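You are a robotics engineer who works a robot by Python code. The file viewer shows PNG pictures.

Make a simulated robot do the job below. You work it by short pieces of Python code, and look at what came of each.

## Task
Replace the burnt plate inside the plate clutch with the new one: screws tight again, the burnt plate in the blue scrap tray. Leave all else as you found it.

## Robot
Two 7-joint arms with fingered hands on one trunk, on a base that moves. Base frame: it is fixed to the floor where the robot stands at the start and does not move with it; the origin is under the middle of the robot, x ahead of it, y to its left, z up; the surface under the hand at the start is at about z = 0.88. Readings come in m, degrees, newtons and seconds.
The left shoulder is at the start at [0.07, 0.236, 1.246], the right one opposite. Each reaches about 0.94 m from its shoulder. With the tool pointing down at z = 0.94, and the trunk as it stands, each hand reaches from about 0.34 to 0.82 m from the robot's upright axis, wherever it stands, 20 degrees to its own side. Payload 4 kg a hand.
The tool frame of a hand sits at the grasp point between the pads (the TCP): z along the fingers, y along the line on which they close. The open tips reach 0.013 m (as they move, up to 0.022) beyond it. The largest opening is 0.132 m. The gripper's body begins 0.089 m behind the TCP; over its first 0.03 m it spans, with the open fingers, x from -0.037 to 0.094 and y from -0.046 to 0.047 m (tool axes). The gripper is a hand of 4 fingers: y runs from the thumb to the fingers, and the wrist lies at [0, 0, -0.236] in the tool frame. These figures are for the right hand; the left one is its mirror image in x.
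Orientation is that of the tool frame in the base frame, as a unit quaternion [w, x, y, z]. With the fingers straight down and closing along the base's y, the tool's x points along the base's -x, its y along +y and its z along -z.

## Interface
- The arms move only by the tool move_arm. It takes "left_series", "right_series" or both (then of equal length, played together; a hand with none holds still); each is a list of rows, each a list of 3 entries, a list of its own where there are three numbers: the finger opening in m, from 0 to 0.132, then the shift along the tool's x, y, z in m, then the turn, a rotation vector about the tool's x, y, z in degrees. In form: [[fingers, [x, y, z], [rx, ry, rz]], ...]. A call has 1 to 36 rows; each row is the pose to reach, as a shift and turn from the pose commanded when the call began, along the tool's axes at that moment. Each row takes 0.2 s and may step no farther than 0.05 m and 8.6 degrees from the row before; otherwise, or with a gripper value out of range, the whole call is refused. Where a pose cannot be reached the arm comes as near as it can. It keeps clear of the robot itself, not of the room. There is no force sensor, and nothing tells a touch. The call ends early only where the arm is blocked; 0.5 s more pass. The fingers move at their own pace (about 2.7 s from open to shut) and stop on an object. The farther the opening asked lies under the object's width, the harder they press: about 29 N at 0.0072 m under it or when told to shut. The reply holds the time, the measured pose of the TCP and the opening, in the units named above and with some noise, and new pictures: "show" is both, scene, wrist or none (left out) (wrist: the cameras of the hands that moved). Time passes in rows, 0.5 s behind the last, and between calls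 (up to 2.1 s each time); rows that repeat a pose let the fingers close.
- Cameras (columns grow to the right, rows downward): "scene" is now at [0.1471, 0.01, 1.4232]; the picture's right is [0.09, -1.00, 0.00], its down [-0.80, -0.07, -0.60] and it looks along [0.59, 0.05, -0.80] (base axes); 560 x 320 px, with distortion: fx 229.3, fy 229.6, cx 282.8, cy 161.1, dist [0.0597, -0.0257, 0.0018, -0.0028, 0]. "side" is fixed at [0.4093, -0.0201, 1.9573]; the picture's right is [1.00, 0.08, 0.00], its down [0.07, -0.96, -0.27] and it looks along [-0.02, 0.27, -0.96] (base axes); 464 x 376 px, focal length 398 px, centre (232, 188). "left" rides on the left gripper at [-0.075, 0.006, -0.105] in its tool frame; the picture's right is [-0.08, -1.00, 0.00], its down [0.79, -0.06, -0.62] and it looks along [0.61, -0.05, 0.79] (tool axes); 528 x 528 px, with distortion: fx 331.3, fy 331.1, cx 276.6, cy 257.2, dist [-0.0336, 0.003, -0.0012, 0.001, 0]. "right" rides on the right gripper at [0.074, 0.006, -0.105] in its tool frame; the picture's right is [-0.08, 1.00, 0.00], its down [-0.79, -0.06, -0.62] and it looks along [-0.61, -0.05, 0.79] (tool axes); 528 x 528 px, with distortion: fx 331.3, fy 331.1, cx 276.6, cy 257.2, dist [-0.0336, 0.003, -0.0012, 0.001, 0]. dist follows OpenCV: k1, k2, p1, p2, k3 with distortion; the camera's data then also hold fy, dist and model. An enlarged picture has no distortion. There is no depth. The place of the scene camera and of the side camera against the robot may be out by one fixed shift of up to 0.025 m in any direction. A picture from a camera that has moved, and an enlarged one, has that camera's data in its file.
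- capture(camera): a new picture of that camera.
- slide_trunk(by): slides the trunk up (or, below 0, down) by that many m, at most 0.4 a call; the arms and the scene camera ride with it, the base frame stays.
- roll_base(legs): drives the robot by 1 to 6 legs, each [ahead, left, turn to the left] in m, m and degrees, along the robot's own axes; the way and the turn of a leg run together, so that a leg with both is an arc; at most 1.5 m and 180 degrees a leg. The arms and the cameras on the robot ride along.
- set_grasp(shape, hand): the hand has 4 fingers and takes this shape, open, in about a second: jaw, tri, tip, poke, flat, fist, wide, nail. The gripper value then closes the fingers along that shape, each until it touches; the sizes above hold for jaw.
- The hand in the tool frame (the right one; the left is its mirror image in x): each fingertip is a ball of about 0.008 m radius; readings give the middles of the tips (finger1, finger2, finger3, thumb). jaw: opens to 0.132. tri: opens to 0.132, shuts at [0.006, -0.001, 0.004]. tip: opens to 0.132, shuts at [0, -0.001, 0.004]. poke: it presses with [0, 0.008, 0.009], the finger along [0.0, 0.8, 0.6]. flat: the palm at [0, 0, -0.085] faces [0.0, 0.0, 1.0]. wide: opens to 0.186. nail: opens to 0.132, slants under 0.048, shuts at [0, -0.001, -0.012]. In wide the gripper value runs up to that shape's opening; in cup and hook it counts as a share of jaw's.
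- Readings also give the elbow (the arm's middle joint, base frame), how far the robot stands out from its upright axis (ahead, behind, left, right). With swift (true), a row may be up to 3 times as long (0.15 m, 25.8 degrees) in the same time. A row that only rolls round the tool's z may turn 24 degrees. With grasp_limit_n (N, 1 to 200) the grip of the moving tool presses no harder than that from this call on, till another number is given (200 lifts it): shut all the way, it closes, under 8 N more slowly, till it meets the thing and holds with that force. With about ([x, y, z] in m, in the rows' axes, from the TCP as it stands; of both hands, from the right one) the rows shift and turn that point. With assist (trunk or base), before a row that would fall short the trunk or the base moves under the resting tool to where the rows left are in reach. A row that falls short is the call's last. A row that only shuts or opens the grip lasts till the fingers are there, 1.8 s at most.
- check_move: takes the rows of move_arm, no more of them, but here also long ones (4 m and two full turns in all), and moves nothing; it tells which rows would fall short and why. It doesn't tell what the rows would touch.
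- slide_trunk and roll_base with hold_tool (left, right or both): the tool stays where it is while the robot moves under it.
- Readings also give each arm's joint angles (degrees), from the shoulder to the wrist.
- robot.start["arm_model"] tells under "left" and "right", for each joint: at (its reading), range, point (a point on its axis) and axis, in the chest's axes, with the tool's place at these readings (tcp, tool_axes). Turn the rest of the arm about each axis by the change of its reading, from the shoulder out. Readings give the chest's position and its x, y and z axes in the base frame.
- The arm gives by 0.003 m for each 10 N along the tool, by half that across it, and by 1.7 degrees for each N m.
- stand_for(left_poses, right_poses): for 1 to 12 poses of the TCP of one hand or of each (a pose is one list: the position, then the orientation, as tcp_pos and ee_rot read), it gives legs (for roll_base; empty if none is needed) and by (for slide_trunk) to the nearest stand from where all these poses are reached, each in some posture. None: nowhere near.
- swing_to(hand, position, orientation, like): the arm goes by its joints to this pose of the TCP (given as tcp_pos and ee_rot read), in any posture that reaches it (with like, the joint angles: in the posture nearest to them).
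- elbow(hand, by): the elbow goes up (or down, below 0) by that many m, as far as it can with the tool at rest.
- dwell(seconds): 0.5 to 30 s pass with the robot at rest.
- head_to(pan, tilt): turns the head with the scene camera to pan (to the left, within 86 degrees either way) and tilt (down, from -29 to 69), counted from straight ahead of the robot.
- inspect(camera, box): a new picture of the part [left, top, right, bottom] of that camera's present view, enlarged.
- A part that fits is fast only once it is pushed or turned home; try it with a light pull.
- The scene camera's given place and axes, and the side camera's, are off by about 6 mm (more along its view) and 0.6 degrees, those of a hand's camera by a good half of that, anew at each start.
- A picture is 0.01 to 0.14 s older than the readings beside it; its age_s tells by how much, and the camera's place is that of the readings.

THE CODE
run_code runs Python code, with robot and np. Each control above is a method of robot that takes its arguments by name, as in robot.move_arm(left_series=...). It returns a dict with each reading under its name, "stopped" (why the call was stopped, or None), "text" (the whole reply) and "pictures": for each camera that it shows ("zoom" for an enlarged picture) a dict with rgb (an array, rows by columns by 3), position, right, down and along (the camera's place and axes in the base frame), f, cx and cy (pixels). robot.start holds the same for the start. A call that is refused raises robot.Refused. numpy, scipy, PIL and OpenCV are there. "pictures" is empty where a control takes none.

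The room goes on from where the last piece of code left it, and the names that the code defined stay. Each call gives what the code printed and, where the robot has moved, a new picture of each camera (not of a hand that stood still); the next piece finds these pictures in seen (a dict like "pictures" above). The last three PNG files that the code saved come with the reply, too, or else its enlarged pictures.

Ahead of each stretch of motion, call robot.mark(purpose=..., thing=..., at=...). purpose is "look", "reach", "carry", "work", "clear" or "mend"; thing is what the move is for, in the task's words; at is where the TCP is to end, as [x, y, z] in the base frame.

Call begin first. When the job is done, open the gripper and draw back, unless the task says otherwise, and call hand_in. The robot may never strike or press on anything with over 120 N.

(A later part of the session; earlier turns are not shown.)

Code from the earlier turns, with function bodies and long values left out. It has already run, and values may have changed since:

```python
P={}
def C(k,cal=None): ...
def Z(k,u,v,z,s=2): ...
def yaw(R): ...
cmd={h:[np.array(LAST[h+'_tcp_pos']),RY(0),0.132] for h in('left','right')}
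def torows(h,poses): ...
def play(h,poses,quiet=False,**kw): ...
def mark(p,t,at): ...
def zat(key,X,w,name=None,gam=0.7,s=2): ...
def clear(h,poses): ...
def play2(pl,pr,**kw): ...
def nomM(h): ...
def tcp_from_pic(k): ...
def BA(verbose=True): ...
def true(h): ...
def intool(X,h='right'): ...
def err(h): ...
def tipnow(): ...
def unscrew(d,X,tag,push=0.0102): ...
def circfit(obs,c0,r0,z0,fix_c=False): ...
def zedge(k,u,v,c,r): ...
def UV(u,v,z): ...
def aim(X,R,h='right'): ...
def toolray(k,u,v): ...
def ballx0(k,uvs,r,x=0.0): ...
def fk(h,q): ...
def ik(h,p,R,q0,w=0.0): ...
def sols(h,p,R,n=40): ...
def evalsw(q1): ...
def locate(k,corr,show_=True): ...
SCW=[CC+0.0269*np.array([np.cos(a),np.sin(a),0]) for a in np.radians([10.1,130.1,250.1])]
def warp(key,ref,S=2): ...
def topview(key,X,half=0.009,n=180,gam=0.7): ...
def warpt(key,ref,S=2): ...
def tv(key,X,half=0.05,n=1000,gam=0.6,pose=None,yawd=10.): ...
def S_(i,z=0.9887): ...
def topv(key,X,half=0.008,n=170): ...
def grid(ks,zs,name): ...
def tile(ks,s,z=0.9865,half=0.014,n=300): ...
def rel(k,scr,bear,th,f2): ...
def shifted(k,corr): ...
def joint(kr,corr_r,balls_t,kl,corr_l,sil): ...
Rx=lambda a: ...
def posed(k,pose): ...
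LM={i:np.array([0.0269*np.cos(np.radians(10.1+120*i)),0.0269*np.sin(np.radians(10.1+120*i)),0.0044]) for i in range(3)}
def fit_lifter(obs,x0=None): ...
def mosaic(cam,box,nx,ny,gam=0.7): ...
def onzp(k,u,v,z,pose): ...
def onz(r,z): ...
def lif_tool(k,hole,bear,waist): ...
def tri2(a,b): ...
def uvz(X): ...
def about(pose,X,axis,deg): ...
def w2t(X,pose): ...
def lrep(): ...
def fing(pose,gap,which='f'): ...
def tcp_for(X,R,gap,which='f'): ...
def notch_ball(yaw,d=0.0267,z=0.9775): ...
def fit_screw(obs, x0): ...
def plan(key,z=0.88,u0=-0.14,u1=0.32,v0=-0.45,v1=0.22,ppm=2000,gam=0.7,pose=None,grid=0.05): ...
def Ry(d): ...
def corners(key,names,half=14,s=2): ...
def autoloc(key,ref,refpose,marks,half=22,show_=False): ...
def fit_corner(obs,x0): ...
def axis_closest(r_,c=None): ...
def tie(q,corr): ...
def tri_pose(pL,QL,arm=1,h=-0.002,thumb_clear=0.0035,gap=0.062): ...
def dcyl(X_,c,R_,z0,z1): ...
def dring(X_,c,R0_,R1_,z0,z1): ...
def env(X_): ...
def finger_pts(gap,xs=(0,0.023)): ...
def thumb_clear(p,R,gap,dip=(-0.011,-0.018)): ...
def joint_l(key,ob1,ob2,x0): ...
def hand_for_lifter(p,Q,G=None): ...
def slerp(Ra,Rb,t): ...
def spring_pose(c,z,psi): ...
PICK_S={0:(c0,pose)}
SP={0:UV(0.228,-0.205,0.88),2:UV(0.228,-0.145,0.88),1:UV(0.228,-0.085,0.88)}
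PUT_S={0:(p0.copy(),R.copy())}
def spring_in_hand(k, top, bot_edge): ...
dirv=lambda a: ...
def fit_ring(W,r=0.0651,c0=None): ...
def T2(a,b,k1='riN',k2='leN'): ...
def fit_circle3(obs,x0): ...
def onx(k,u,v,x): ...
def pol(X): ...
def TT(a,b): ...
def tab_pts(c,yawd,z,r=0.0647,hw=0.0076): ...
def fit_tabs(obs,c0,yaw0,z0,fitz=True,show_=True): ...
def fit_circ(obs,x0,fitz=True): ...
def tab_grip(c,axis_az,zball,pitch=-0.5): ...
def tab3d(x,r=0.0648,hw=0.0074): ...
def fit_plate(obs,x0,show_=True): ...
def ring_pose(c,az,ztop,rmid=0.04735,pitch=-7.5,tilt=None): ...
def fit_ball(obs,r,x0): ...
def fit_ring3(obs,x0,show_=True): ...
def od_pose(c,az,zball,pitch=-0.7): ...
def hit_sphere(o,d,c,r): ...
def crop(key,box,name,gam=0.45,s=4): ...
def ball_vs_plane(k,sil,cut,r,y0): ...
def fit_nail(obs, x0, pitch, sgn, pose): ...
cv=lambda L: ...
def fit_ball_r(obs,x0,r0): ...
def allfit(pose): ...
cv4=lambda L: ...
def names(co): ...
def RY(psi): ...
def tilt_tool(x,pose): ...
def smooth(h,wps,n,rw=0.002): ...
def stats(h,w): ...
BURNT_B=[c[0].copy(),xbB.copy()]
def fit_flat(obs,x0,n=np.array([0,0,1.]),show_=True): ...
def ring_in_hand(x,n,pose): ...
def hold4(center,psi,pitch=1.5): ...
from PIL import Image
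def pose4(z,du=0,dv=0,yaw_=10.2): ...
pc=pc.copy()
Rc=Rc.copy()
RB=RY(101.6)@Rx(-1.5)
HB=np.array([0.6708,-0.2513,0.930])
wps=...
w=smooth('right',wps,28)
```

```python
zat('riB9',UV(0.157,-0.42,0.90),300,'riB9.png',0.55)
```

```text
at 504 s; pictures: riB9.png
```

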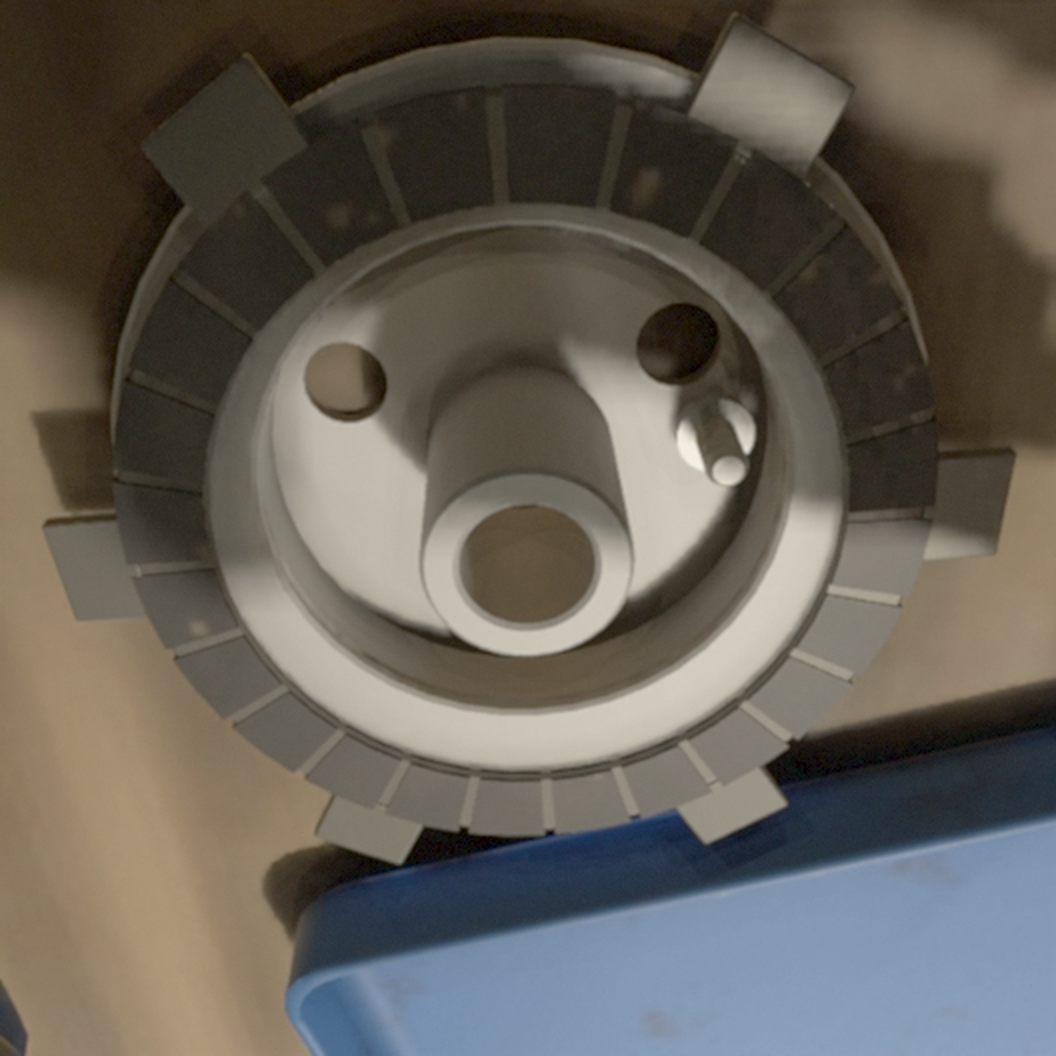

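```python
q=C('riB9')
uvr=[(143,149),(247,59),(733,20),(853,89),(1014,455),(995,553),(787,803),(708,843),(402,864),(315,833),(77,618),(43,526)]
xb=fit_plate([(q,uvr)],[0.668,-0.250,0.900,0,0,11.6])
pose=tcp_from_pic('riB9')
print(pose[0]-cmd['right'][0], w2t(xb[:3],pose), tilt_tool(xb,pose), yaw(pose[1]))
tb=tab3d(xb)[0]
for k in [(0,'p'),(0,'m'),(3,'p'),(3,'m')]: print(k,(w2t(tb[k],pose)*1000).round(1))
```

```text
plate: centre [ 157.3 -418.1  898.7] tilt [0.24 0.12] yaw 11.27 res [ 0.9 -2.2 -2.7  1.7  3.1 -1.3 -1.1 -1.2  0.7  0.2 -0.6  0.4 -1.7  1.6 -2.1 -0.8 -2.8 -1.9  1.4  2.4  1.6  1.   1.8  0.9]
[-0.0019 -0.0016  0.0006] [-0.0043 -0.0008  0.0319] [0.08 1.25] 101.45876914674517
(0, 'p') [-11.5 -65.6  30.5]
(0, 'm') [  3.3 -65.5  30.5]
(3, 'p') [ 2.9 64.  33.4]
(3, 'm') [-11.9  64.   33.3]
at 504 s; pictures: none, as the robot has not moved
```

```python
pc,Rc,g=cmd['right']; pc=pc.copy()
RB=RY(101.4)@Rx(-0.9)
tgt_true=np.array(xb[:3])-RB@np.array([0,-0.0003,0.0036])
PB=tgt_true-(pose[0]-pc)
print(PB)
mark('reach','burnt plate',PB)
w=smooth('right',[(PB+[0,0,0.014],RB,0.132),(PB,RB,0.132)],7); stats('right',w)
r=play('right',w)
zat('riB10',UV(0.157,-0.42,0.90),420,'riB10.png',0.55)
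```

```text
[ 0.6697 -0.247   0.9017]
rows 7 max step 0.0074 max turn 0.27 max horiz acc 0.04
right t 505.5 pos [ 0.6686 -0.2468  0.9028] yaw 101.3 err mm [-1.1124  0.2181  1.1198] rot err [ 0.23  0.26 -0.12] gap 0.1323 stopped None
   tips [[0.0233, 0.1008, -0.0107], [0.0004, 0.074, 0.0058], [-0.023, 0.0974, -0.0081], [0.0004, -0.077, 0.0036]] j [109.7, 52.9, -128.3, 81.9, -70.0, 15.4, -55.7] chest [0.0038, 0.0006, 1.2464]
at 505 s; pictures: scene, right, side, riB10.png
```

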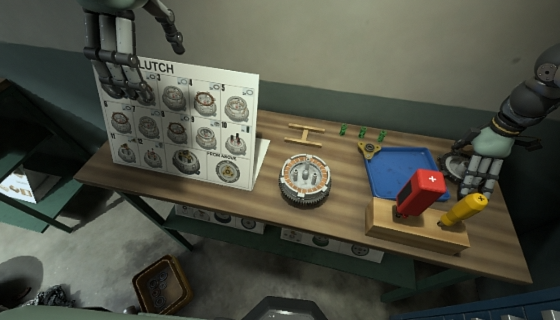

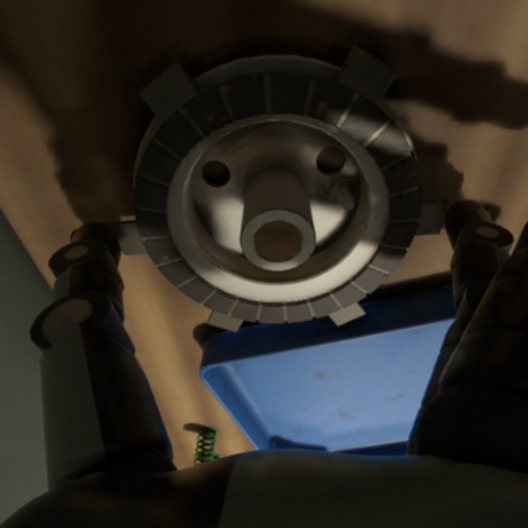

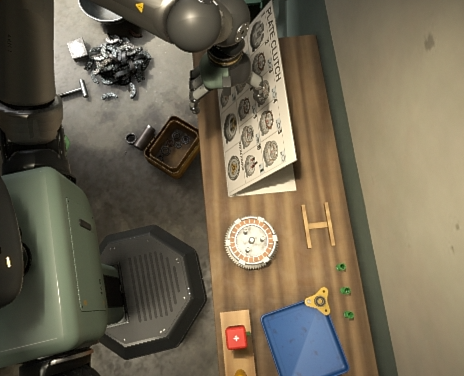

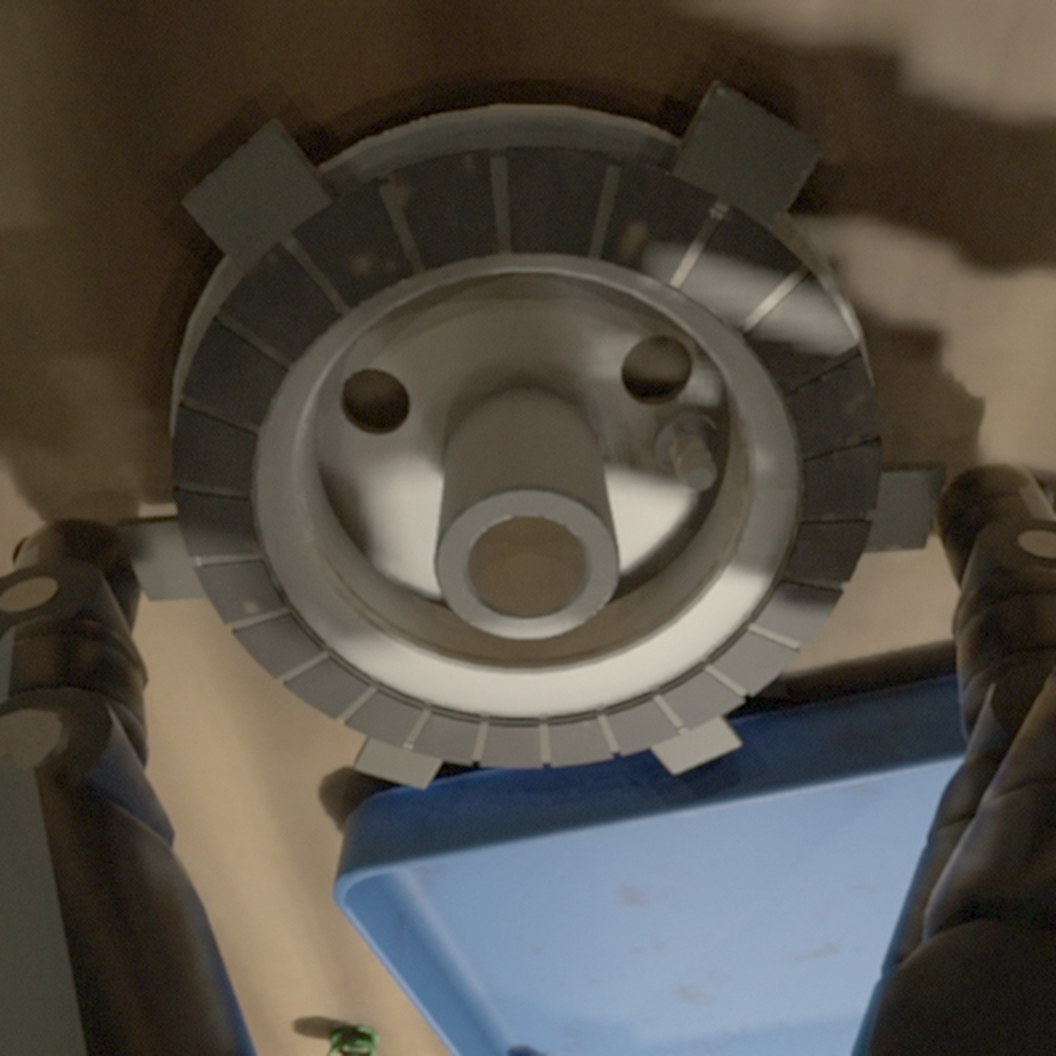

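```python
q=C('riB10')
uvr=[(182,203),(275,123),(717,86),(820,152),(946,469),(925,546),(741,742),(675,774),(425,788),(354,766),(148,600),(120,523)]
xb=fit_plate([(q,uvr)],[0.668,-0.250,0.900,0,0,11.6])
pose=tcp_from_pic('riB10')
print(pose[0]-cmd['right'][0], w2t(xb[:3],pose), tilt_tool(xb,pose), yaw(pose[1]))
tb=tab3d(xb)[0]
for k in [(0,'p'),(0,'m'),(3,'p'),(3,'m')]: print(k,(w2t(tb[k],pose)*1000).round(1))
```

```text
plate: centre [ 157.2 -419.   900.2] tilt [0.3  0.09] yaw 11.25 res [ 4.4 -1.  -1.9  1.3  0.6  0.2 -0.  -2.5  0.4 -1.2 -0.8  2.  -0.7  2.3 -0.7 -1.4 -1.5 -0.9  1.3  1.   3.1 -0.7 -1.9  2.4]
[-0.0021 -0.0008  0.0019] [ 0.0018 -0.0003  0.0033] [0.02 0.92] 101.42308150470534
(0, 'p') [ -5.4 -65.1   2.3]
(0, 'm') [  9.4 -65.    2.3]
(3, 'p') [ 9.  64.5  4.4]
(3, 'm') [-5.8 64.5  4.4]
at 505 s; pictures: none, as the robot has not moved
```

```python
pc,Rc,g=cmd['right']; pc=pc.copy(); Rc=Rc.copy()
pa=pc+Rc@np.array([0.0013,0,-0.0002])
mark('reach','burnt plate',pa)
r=play('right',[(pa,Rc,0.132),(pa,Rc,0.118),(pa,Rc,0.118),(pa,Rc,0.118),(pa,Rc,0.118)],True,grasp_limit_n=6)
print(r['text'][:600] if False else '')
mark('carry','burnt plate',UV(0.108,-0.264,0.902))
w=smooth('right',[(pa+[0,0,0.032],Rc,0.118)],7)
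r=play('right',w)
zat('riB11',cmd['right'][0],420,'riB11.png',0.55)
zat('leB11',UV(0.157,-0.42,0.92),88,'leB11.png')
```

```text
right t 508.9 pos [ 0.6673 -0.2489  0.9363] yaw 101.4 err mm [-2.6724 -0.6081  2.4198] rot err [ 0.23  0.26 -0.05] gap 0.1286 stopped None
   tips [[0.0229, 0.0865, -0.0004], [-0.0003, 0.07, 0.0054], [-0.0233, 0.0793, 0.0038], [-0.0004, -0.073, 0.0042]] j [113.1, 53.4, -127.5, 82.4, -73.9, 16.6, -56.6] chest [0.0039, 0.0005, 1.2464]
at 509 s; pictures: scene, right, side, riB11.png, leB11.png
```

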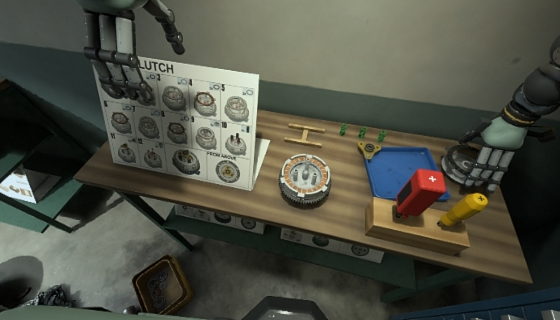

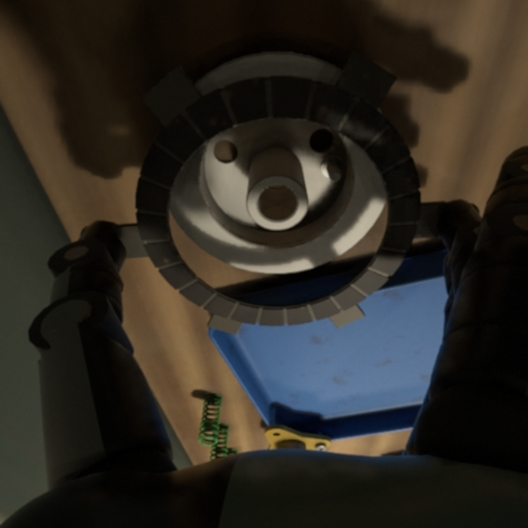

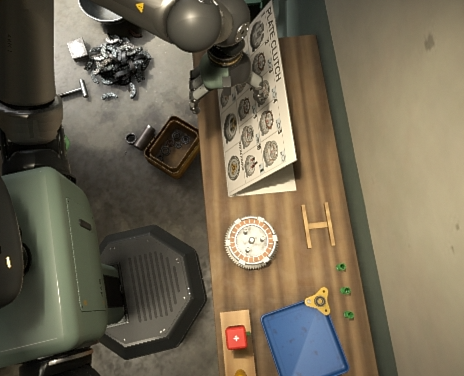

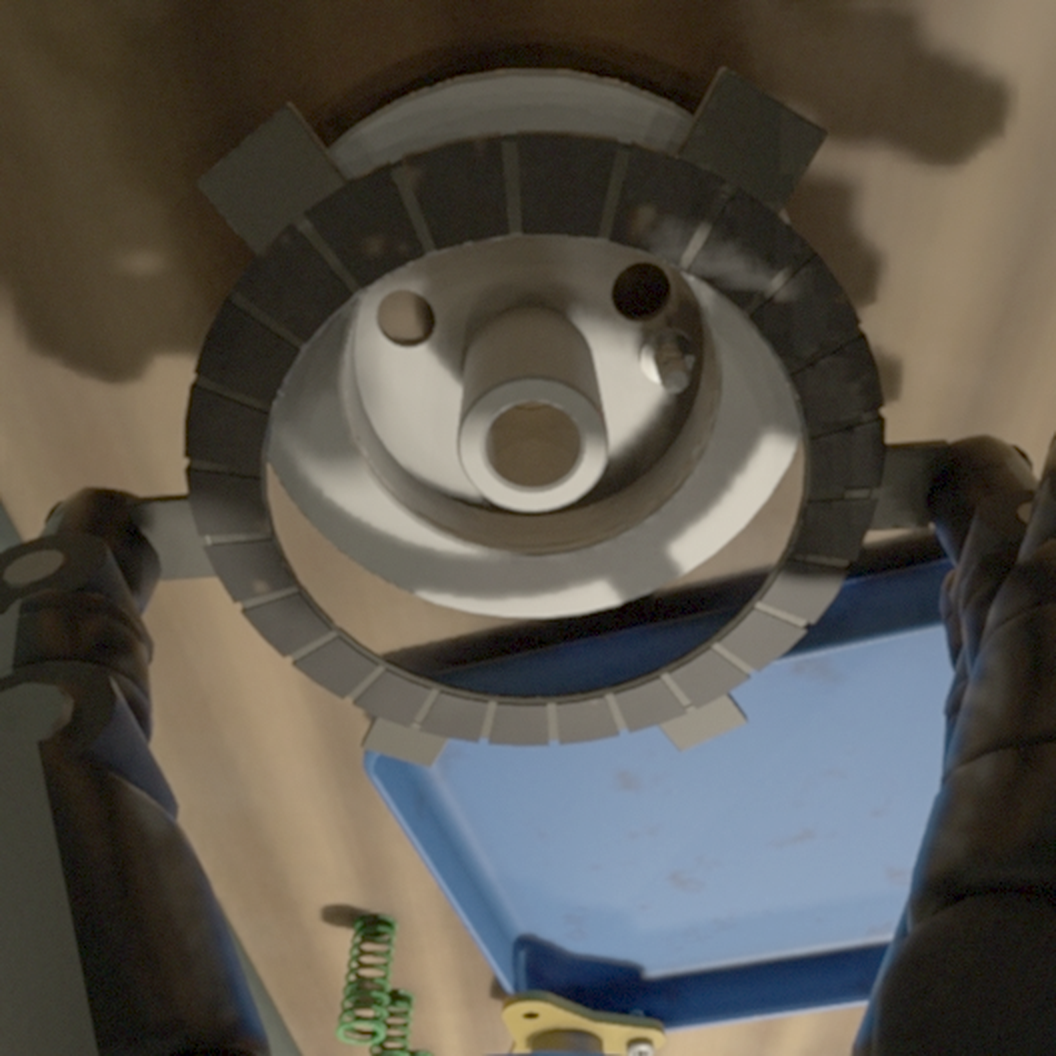

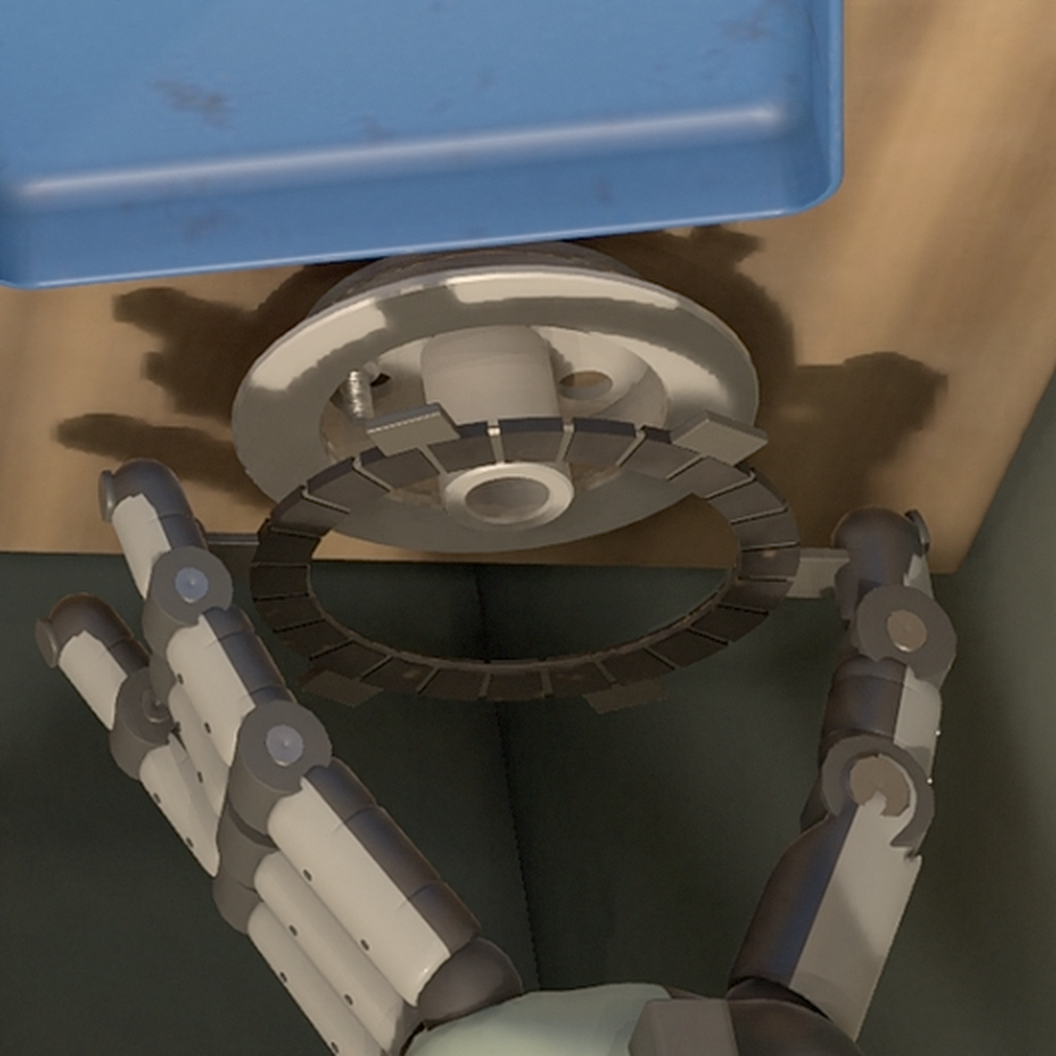

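```python
pc,Rc,g=cmd['right']; pc=pc.copy(); Rc=Rc.copy()
RT=RY(64.4)@Rx(-3)
TR=UV(0.112,-0.265,0.9005)
w=smooth('right',[(UV(0.143,-0.36,0.941),RY(88)@Rx(-1.5),0.118),(TR+[0,0,0.03],RT,0.118),(TR+[0,0,0.018],RT,0.118)],16); stats('right',w)
print(robot.check_move(right_series=torows('right',w))['text'])
r=play('right',w)
zat('riT1',cmd['right'][0],528,'riT1.png',0.6)
zat('leT1',UV(0.105,-0.26,0.9),130,'leT1.png')
```

```text
rows 16 max step 0.0261 max turn 4.66 max horiz acc 0.2
every row is in reach
right fingertips at the last pose, as now bent (base frame): [[0.507, -0.089, 0.924], [0.531, -0.075, 0.917], [0.534, -0.051, 0.92], [0.661, -0.137, 0.912]]
right t 512.2 pos [ 0.5941 -0.1054  0.9203] yaw 64.6 err mm [-2.8152  0.3255  1.8   ] rot err [0.34 0.08 0.17] gap 0.1285 stopped None
   tips [[0.0229, 0.0865, -0.0004], [-0.0003, 0.07, 0.0054], [-0.0233, 0.0793, 0.0038], [-0.0004, -0.073, 0.0042]] j [108.8, 45.6, -120.1, 98.8, -71.2, 13.4, 5.2] chest [0.0045, 0.0011, 1.2459]
at 512 s; pictures: scene, right, side, riT1.png, leT1.png
```

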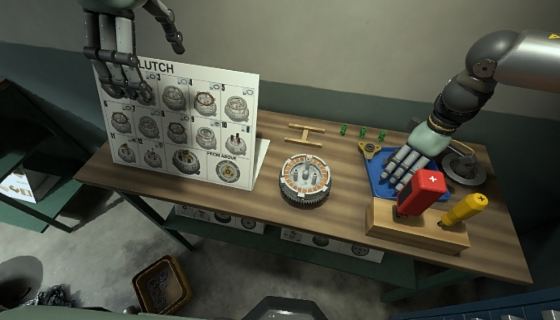

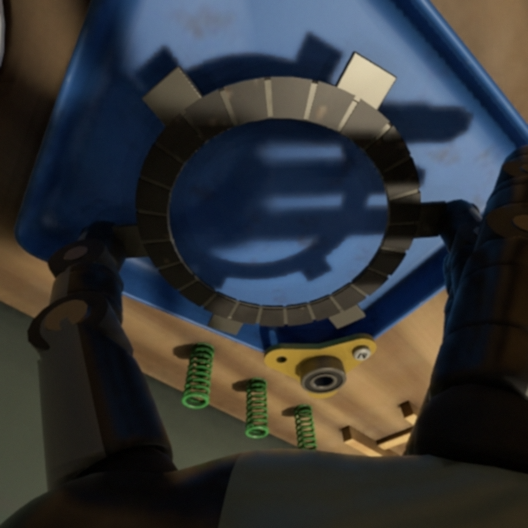

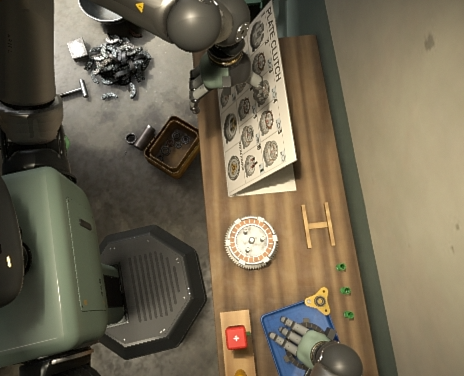

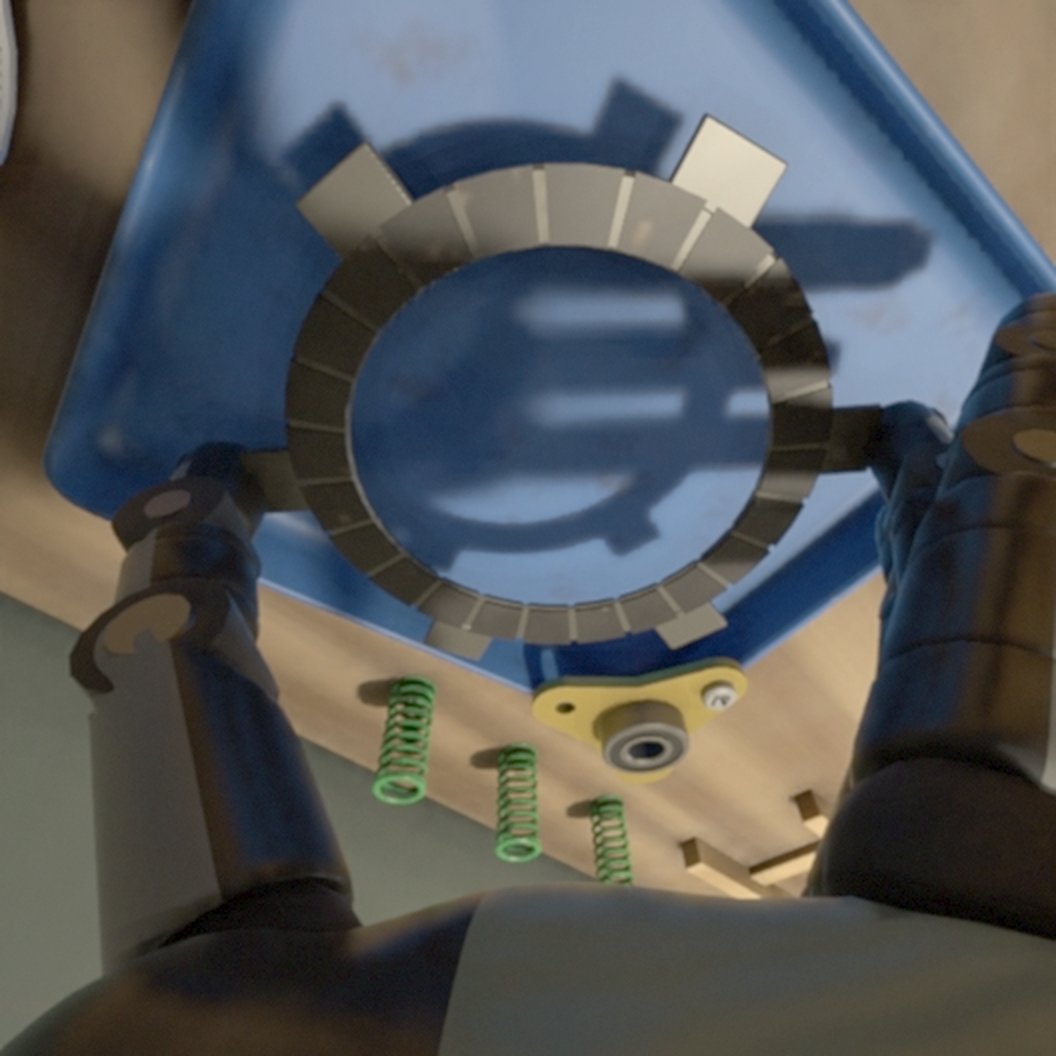

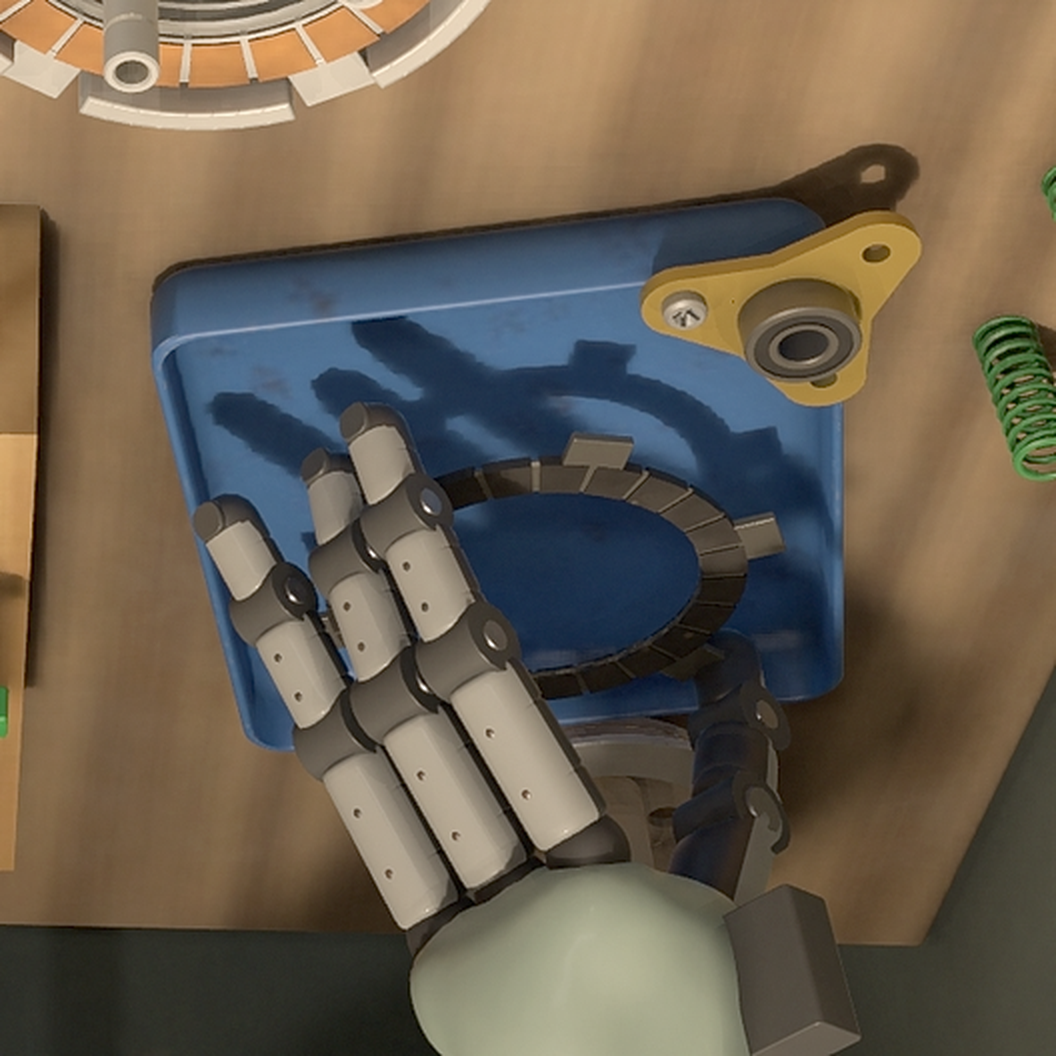

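```python
pose=tcp_from_pic('riT1')
pts=[(200,0),(55,450),(260,580),(530,688),(835,0),(1056,290),(880,563),(745,663)]
W=[Z('riT1',u,v,0.903) for u,v in pts]
for X in W: print(uvz(X).round(0),(w2t(X,pose)*1000).round(0))
def dl(X,a,b):
    d=(b-a)[:2]; d/=np.linalg.norm(d); n=np.array([-d[1],d[0]]); return abs((X-a)[:2]@n)
for nm,t in [('f1 open',[0.0233,0.1008,-0.0107]),('f3 open',[-0.023,0.0974,-0.0081]),('f1',[0.0229,0.0865,0]),('f3',[-0.0233,0.0793,0.0038]),('thumb',[0,-0.077,0.004])]:
    X=pose[0]+pose[1]@np.array(t); print(nm,[round(dl(X,W[2*i],W[2*i+1])*1000) for i in range(4)],round(X[2]-pose[0][2],4))
print('centre',[round(dl(pose[0],W[2*i],W[2*i+1])*1000) for i in range(4)],pose[0]-cmd['right'][0])
```

```text
[ 101. -357.  903.] [ 79. -48.  13.]
[ 194. -334.  903.] [   8. -110.   10.]
[ 195. -282.  903.] [-36. -81.  12.]
[ 174. -200.  903.] [-91. -16.  16.]
[  28. -296.  903.] [72. 47. 19.]
[  12. -223.  903.] [ 23. 102.  22.]
[  69. -175.  903.] [-50.  84.  21.]
[ 118. -163.  903.] [-88.  51.  19.]
f1 open [148, 162, 1, 37] 0.0164
f3 open [176, 124, 38, 9] 0.0138
f1 [138, 153, 11, 47] 0.0049
f3 [163, 113, 50, 22] 0.0008
thumb [30, 29, 138, 155] -0.0084
centre [88, 79, 86, 97] [-0.003  -0.0003  0.0007]
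at 512 s; pictures: none, as the robot has not moved
```

```python
TR2=UV(0.118,-0.266,0.9003)
mark('carry','burnt plate',TR2)
w=smooth('right',[(TR2+[0,0,0.008],RT,0.118),(TR2,RT,0.118)],6)+[(TR2,RT,0.132),(TR2,RT,0.132)]
r=play('right',w)
zat('riT2',cmd['right'][0],528,'riT2.png',0.6)
zat('leT2',UV(0.105,-0.26,0.9),130,'leT2.png')
```

```text
right t 514.3 pos [ 0.6008 -0.103   0.9012] yaw 64.6 err mm [-2.1977  2.6684  0.9   ] rot err [ 0.4  -0.02  0.17] gap 0.1313 stopped None
   tips [[0.0223, 0.0898, -0.0026], [0.0003, 0.0733, 0.0057], [-0.0233, 0.081, 0.0024], [0.0, -0.0752, 0.0043]] j [106.5, 44.7, -120.5, 96.5, -69.5, 12.5, 4.0] chest [0.0044, 0.0011, 1.2459]
at 514 s; pictures: scene, right, side, riT2.png, leT2.png
```

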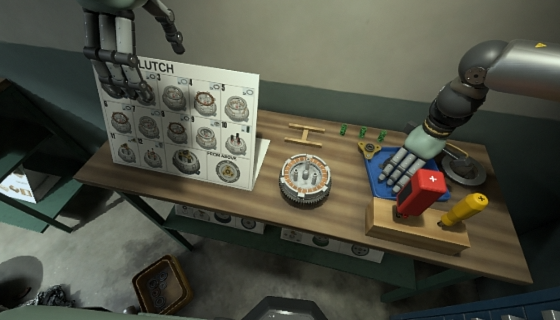

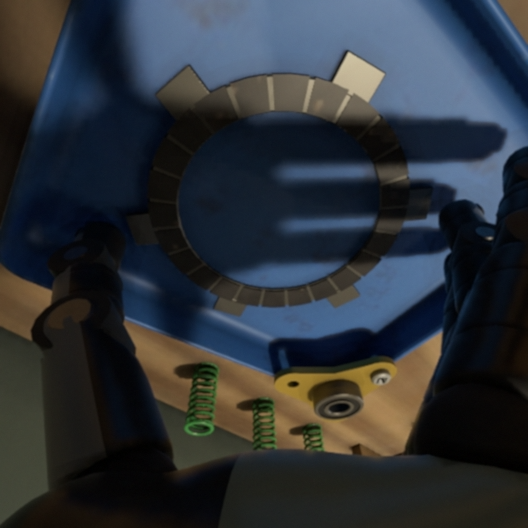

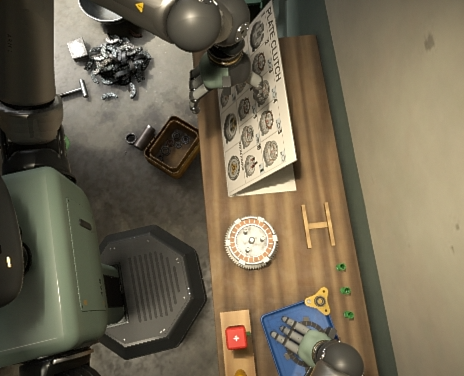

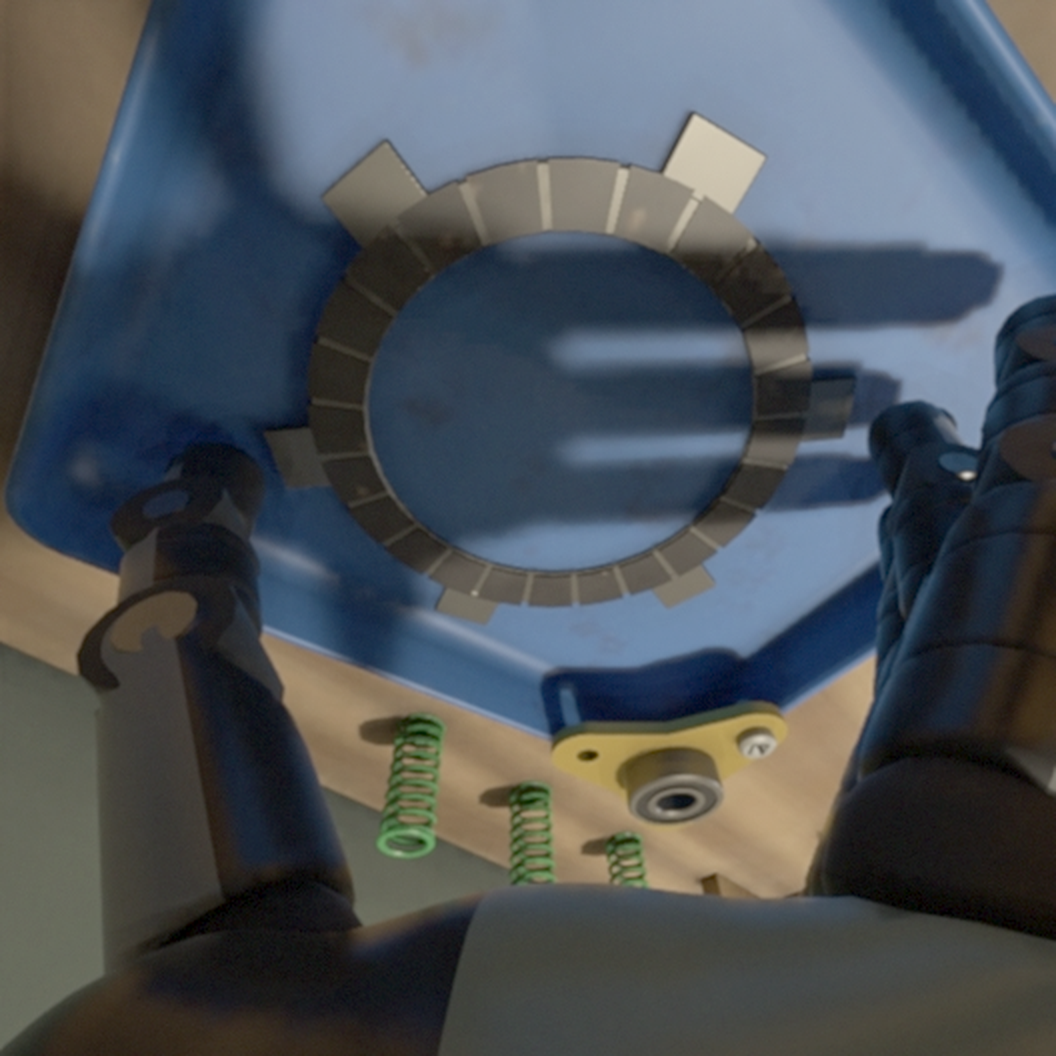

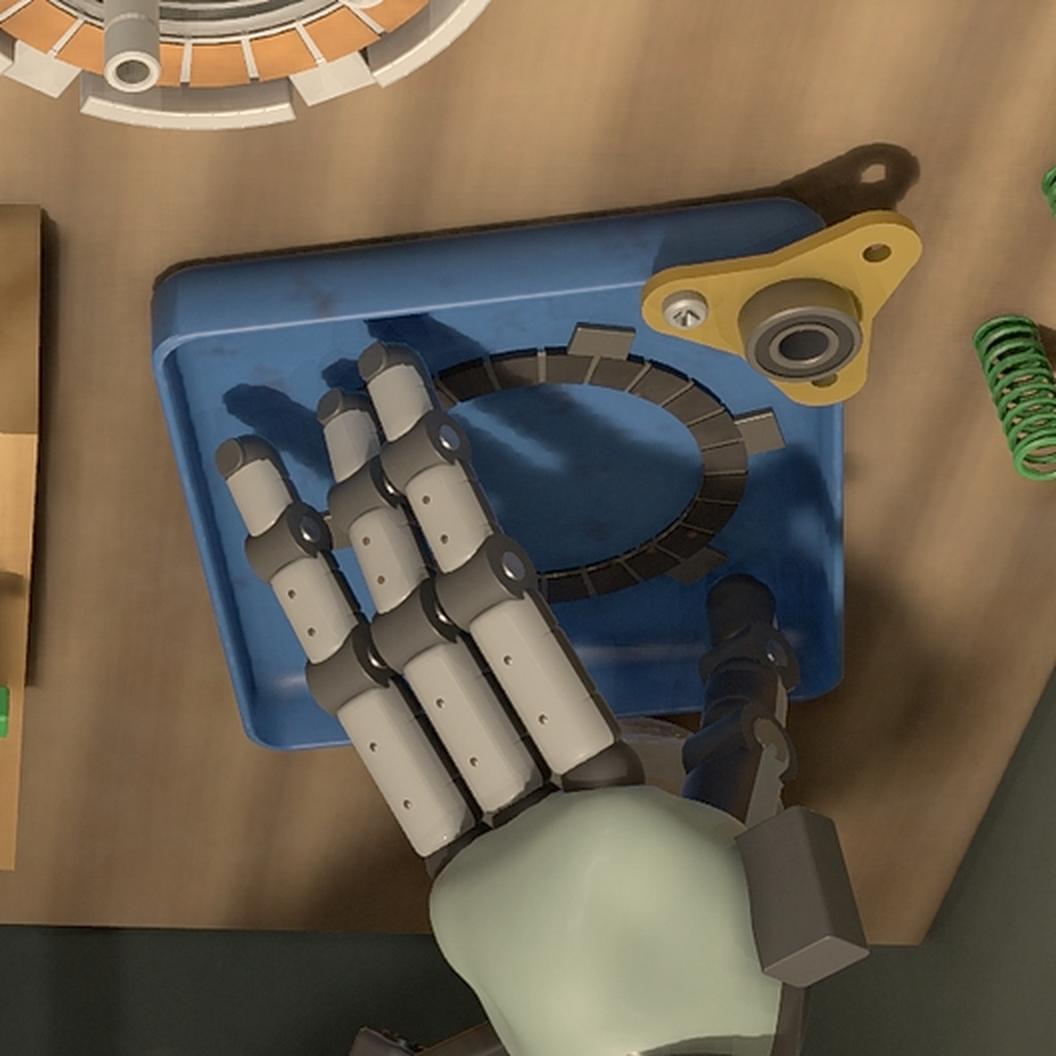

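```python
for k,hA,h2,top,hub in [('riB9',(345,381),(677,343),(728,469),(528,565)),('riB10',(376,400),(656,368),(697,470),(527,566)),('riB11',(405,317),(641,290),(675,380),(533,444))]:
    for z in [0.879,0.881,0.883]:
        a=Z(k,*hA,z); b=Z(k,*h2,z)
        print(k,z,round(np.linalg.norm(a-b)*1000,2),uvz(a).round(1),uvz(b).round(1),'screw',uvz(Z(k,*top,z+0.0162)).round(1),'hub',uvz(Z(k,*hub,z+0.0355)).round(1))
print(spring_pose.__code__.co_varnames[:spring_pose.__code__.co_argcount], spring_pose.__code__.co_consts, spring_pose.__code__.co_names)
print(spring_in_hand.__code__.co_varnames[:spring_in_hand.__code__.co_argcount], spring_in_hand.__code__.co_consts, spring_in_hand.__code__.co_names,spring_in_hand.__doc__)
print('SP',[uvz(s) for s in (SP.values() if isinstance(SP,dict) else SP)])
print('PUT_S',PUT_S); print('PICK_S',PICK_S)
```

```text
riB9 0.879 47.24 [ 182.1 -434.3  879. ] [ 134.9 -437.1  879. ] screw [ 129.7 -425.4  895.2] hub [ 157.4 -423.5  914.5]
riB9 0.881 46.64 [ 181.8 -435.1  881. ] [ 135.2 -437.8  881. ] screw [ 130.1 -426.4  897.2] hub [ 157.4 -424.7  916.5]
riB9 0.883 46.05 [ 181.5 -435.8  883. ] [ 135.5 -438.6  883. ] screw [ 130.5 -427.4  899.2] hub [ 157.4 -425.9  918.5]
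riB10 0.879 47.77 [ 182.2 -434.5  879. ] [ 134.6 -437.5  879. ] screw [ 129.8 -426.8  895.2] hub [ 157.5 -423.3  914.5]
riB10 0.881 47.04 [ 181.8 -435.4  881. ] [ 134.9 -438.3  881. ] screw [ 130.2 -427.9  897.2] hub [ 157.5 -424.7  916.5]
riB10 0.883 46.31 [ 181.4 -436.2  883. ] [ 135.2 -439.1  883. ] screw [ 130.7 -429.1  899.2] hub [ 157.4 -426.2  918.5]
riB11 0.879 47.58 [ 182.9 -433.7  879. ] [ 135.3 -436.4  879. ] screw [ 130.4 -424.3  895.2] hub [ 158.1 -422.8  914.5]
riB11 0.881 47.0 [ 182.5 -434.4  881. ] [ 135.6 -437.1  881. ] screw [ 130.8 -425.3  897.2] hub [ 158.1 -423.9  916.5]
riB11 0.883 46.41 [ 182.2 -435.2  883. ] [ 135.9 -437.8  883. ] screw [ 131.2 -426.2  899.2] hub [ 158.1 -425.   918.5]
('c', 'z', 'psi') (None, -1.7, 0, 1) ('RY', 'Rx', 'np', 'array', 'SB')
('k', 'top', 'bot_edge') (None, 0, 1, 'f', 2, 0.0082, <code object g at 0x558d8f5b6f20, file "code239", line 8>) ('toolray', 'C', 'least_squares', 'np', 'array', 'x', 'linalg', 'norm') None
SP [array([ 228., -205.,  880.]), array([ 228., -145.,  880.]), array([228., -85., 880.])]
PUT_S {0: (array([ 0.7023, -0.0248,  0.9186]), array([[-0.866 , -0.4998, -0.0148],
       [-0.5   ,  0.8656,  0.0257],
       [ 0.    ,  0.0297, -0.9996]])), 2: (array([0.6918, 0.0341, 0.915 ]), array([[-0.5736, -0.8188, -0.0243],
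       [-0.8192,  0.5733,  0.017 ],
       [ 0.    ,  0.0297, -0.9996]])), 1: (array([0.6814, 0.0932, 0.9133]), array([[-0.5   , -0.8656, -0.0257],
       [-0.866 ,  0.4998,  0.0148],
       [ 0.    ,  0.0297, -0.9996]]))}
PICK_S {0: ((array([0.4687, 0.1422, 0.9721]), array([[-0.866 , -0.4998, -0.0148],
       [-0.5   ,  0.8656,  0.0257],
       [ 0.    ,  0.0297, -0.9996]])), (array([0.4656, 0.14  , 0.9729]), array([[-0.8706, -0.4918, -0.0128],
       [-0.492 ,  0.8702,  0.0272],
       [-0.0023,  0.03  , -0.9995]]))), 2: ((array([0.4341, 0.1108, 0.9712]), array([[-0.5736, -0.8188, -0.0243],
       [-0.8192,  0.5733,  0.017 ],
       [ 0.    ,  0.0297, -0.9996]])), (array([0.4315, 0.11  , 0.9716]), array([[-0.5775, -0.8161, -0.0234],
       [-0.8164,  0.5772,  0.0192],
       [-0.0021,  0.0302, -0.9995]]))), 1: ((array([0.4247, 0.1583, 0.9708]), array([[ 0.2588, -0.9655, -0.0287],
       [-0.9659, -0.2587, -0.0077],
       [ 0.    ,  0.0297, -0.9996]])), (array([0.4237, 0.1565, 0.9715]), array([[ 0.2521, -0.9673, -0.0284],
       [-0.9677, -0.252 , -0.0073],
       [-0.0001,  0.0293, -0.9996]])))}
at 514 s; pictures: none, as the robot has not moved
```

```python
k='riB9'
for nm,a,b,z in [('holeA',(304,381),(386,381),0.8815),('hole2',(637,345),(717,341),0.8815),('head',(677,439),(757,434),0.8857),('shank',(712,469),(745,468),0.8977),('hub',(422,568),(635,560),0.917)]:
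    print(nm,round(np.linalg.norm(Z(k,*a,z)-Z(k,*b,z))*1000,2))
im=Image.fromarray(P['riB9']['rgb']).crop((290,130,410,270)).resize((960,1120),Image.BICUBIC)
im=Image.fromarray((255*(np.array(im)/255.)**0.6).astype(np.uint8)); im.save('crop.png')
```

```text
holeA 11.46
hole2 11.05
head 11.32
shank 4.39
hub 25.76
at 514 s; pictures: crop.png
```

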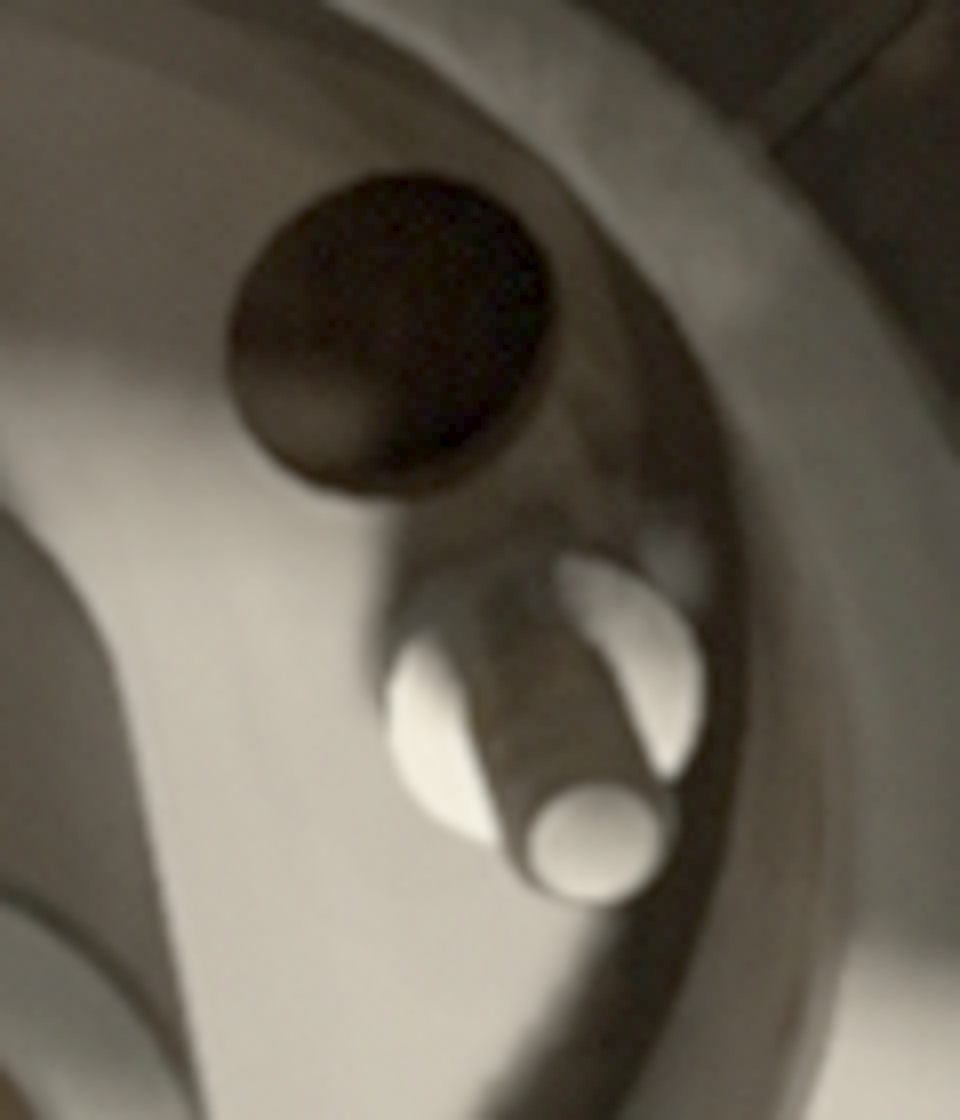

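```python
zat('leS1',UV(0.14,-0.165,0.91),40,'leS1.png',0.8)
zat('leS2',UV(0.157,-0.425,0.89),44,'leS2.png',0.8)
zat('siS1',UV(0.15,-0.165,0.91),40,'siS1.png',0.8)
print(SCW if not callable(SCW) else '', LM)
```

```text
[array([0.4671, 0.1405, 0.    ]), array([0.4233, 0.1564, 0.    ]), array([0.4314, 0.1105, 0.    ])] {0: array([0.0265, 0.0047, 0.0044]), 1: array([-0.0173,  0.0206,  0.0044]), 2: array([-0.0092, -0.0253,  0.0044]), 'b': array([0.  , 0.  , 0.01]), 'h1': array([-0.0173,  0.0206,  0.    ]), 'w': array([-0.0182, -0.0032,  0.    ]), 'h0': array([0.0265, 0.0047, 0.    ]), 'h2': array([-0.0092, -0.0253,  0.    ]), 'n01': array([0.0063, 0.0174, 0.    ]), 'n12': array([-0.0182, -0.0032,  0.    ]), 'n20': array([ 0.0119, -0.0142,  0.    ])}
at 514 s; pictures: leS1.png, leS2.png, siS1.png
```

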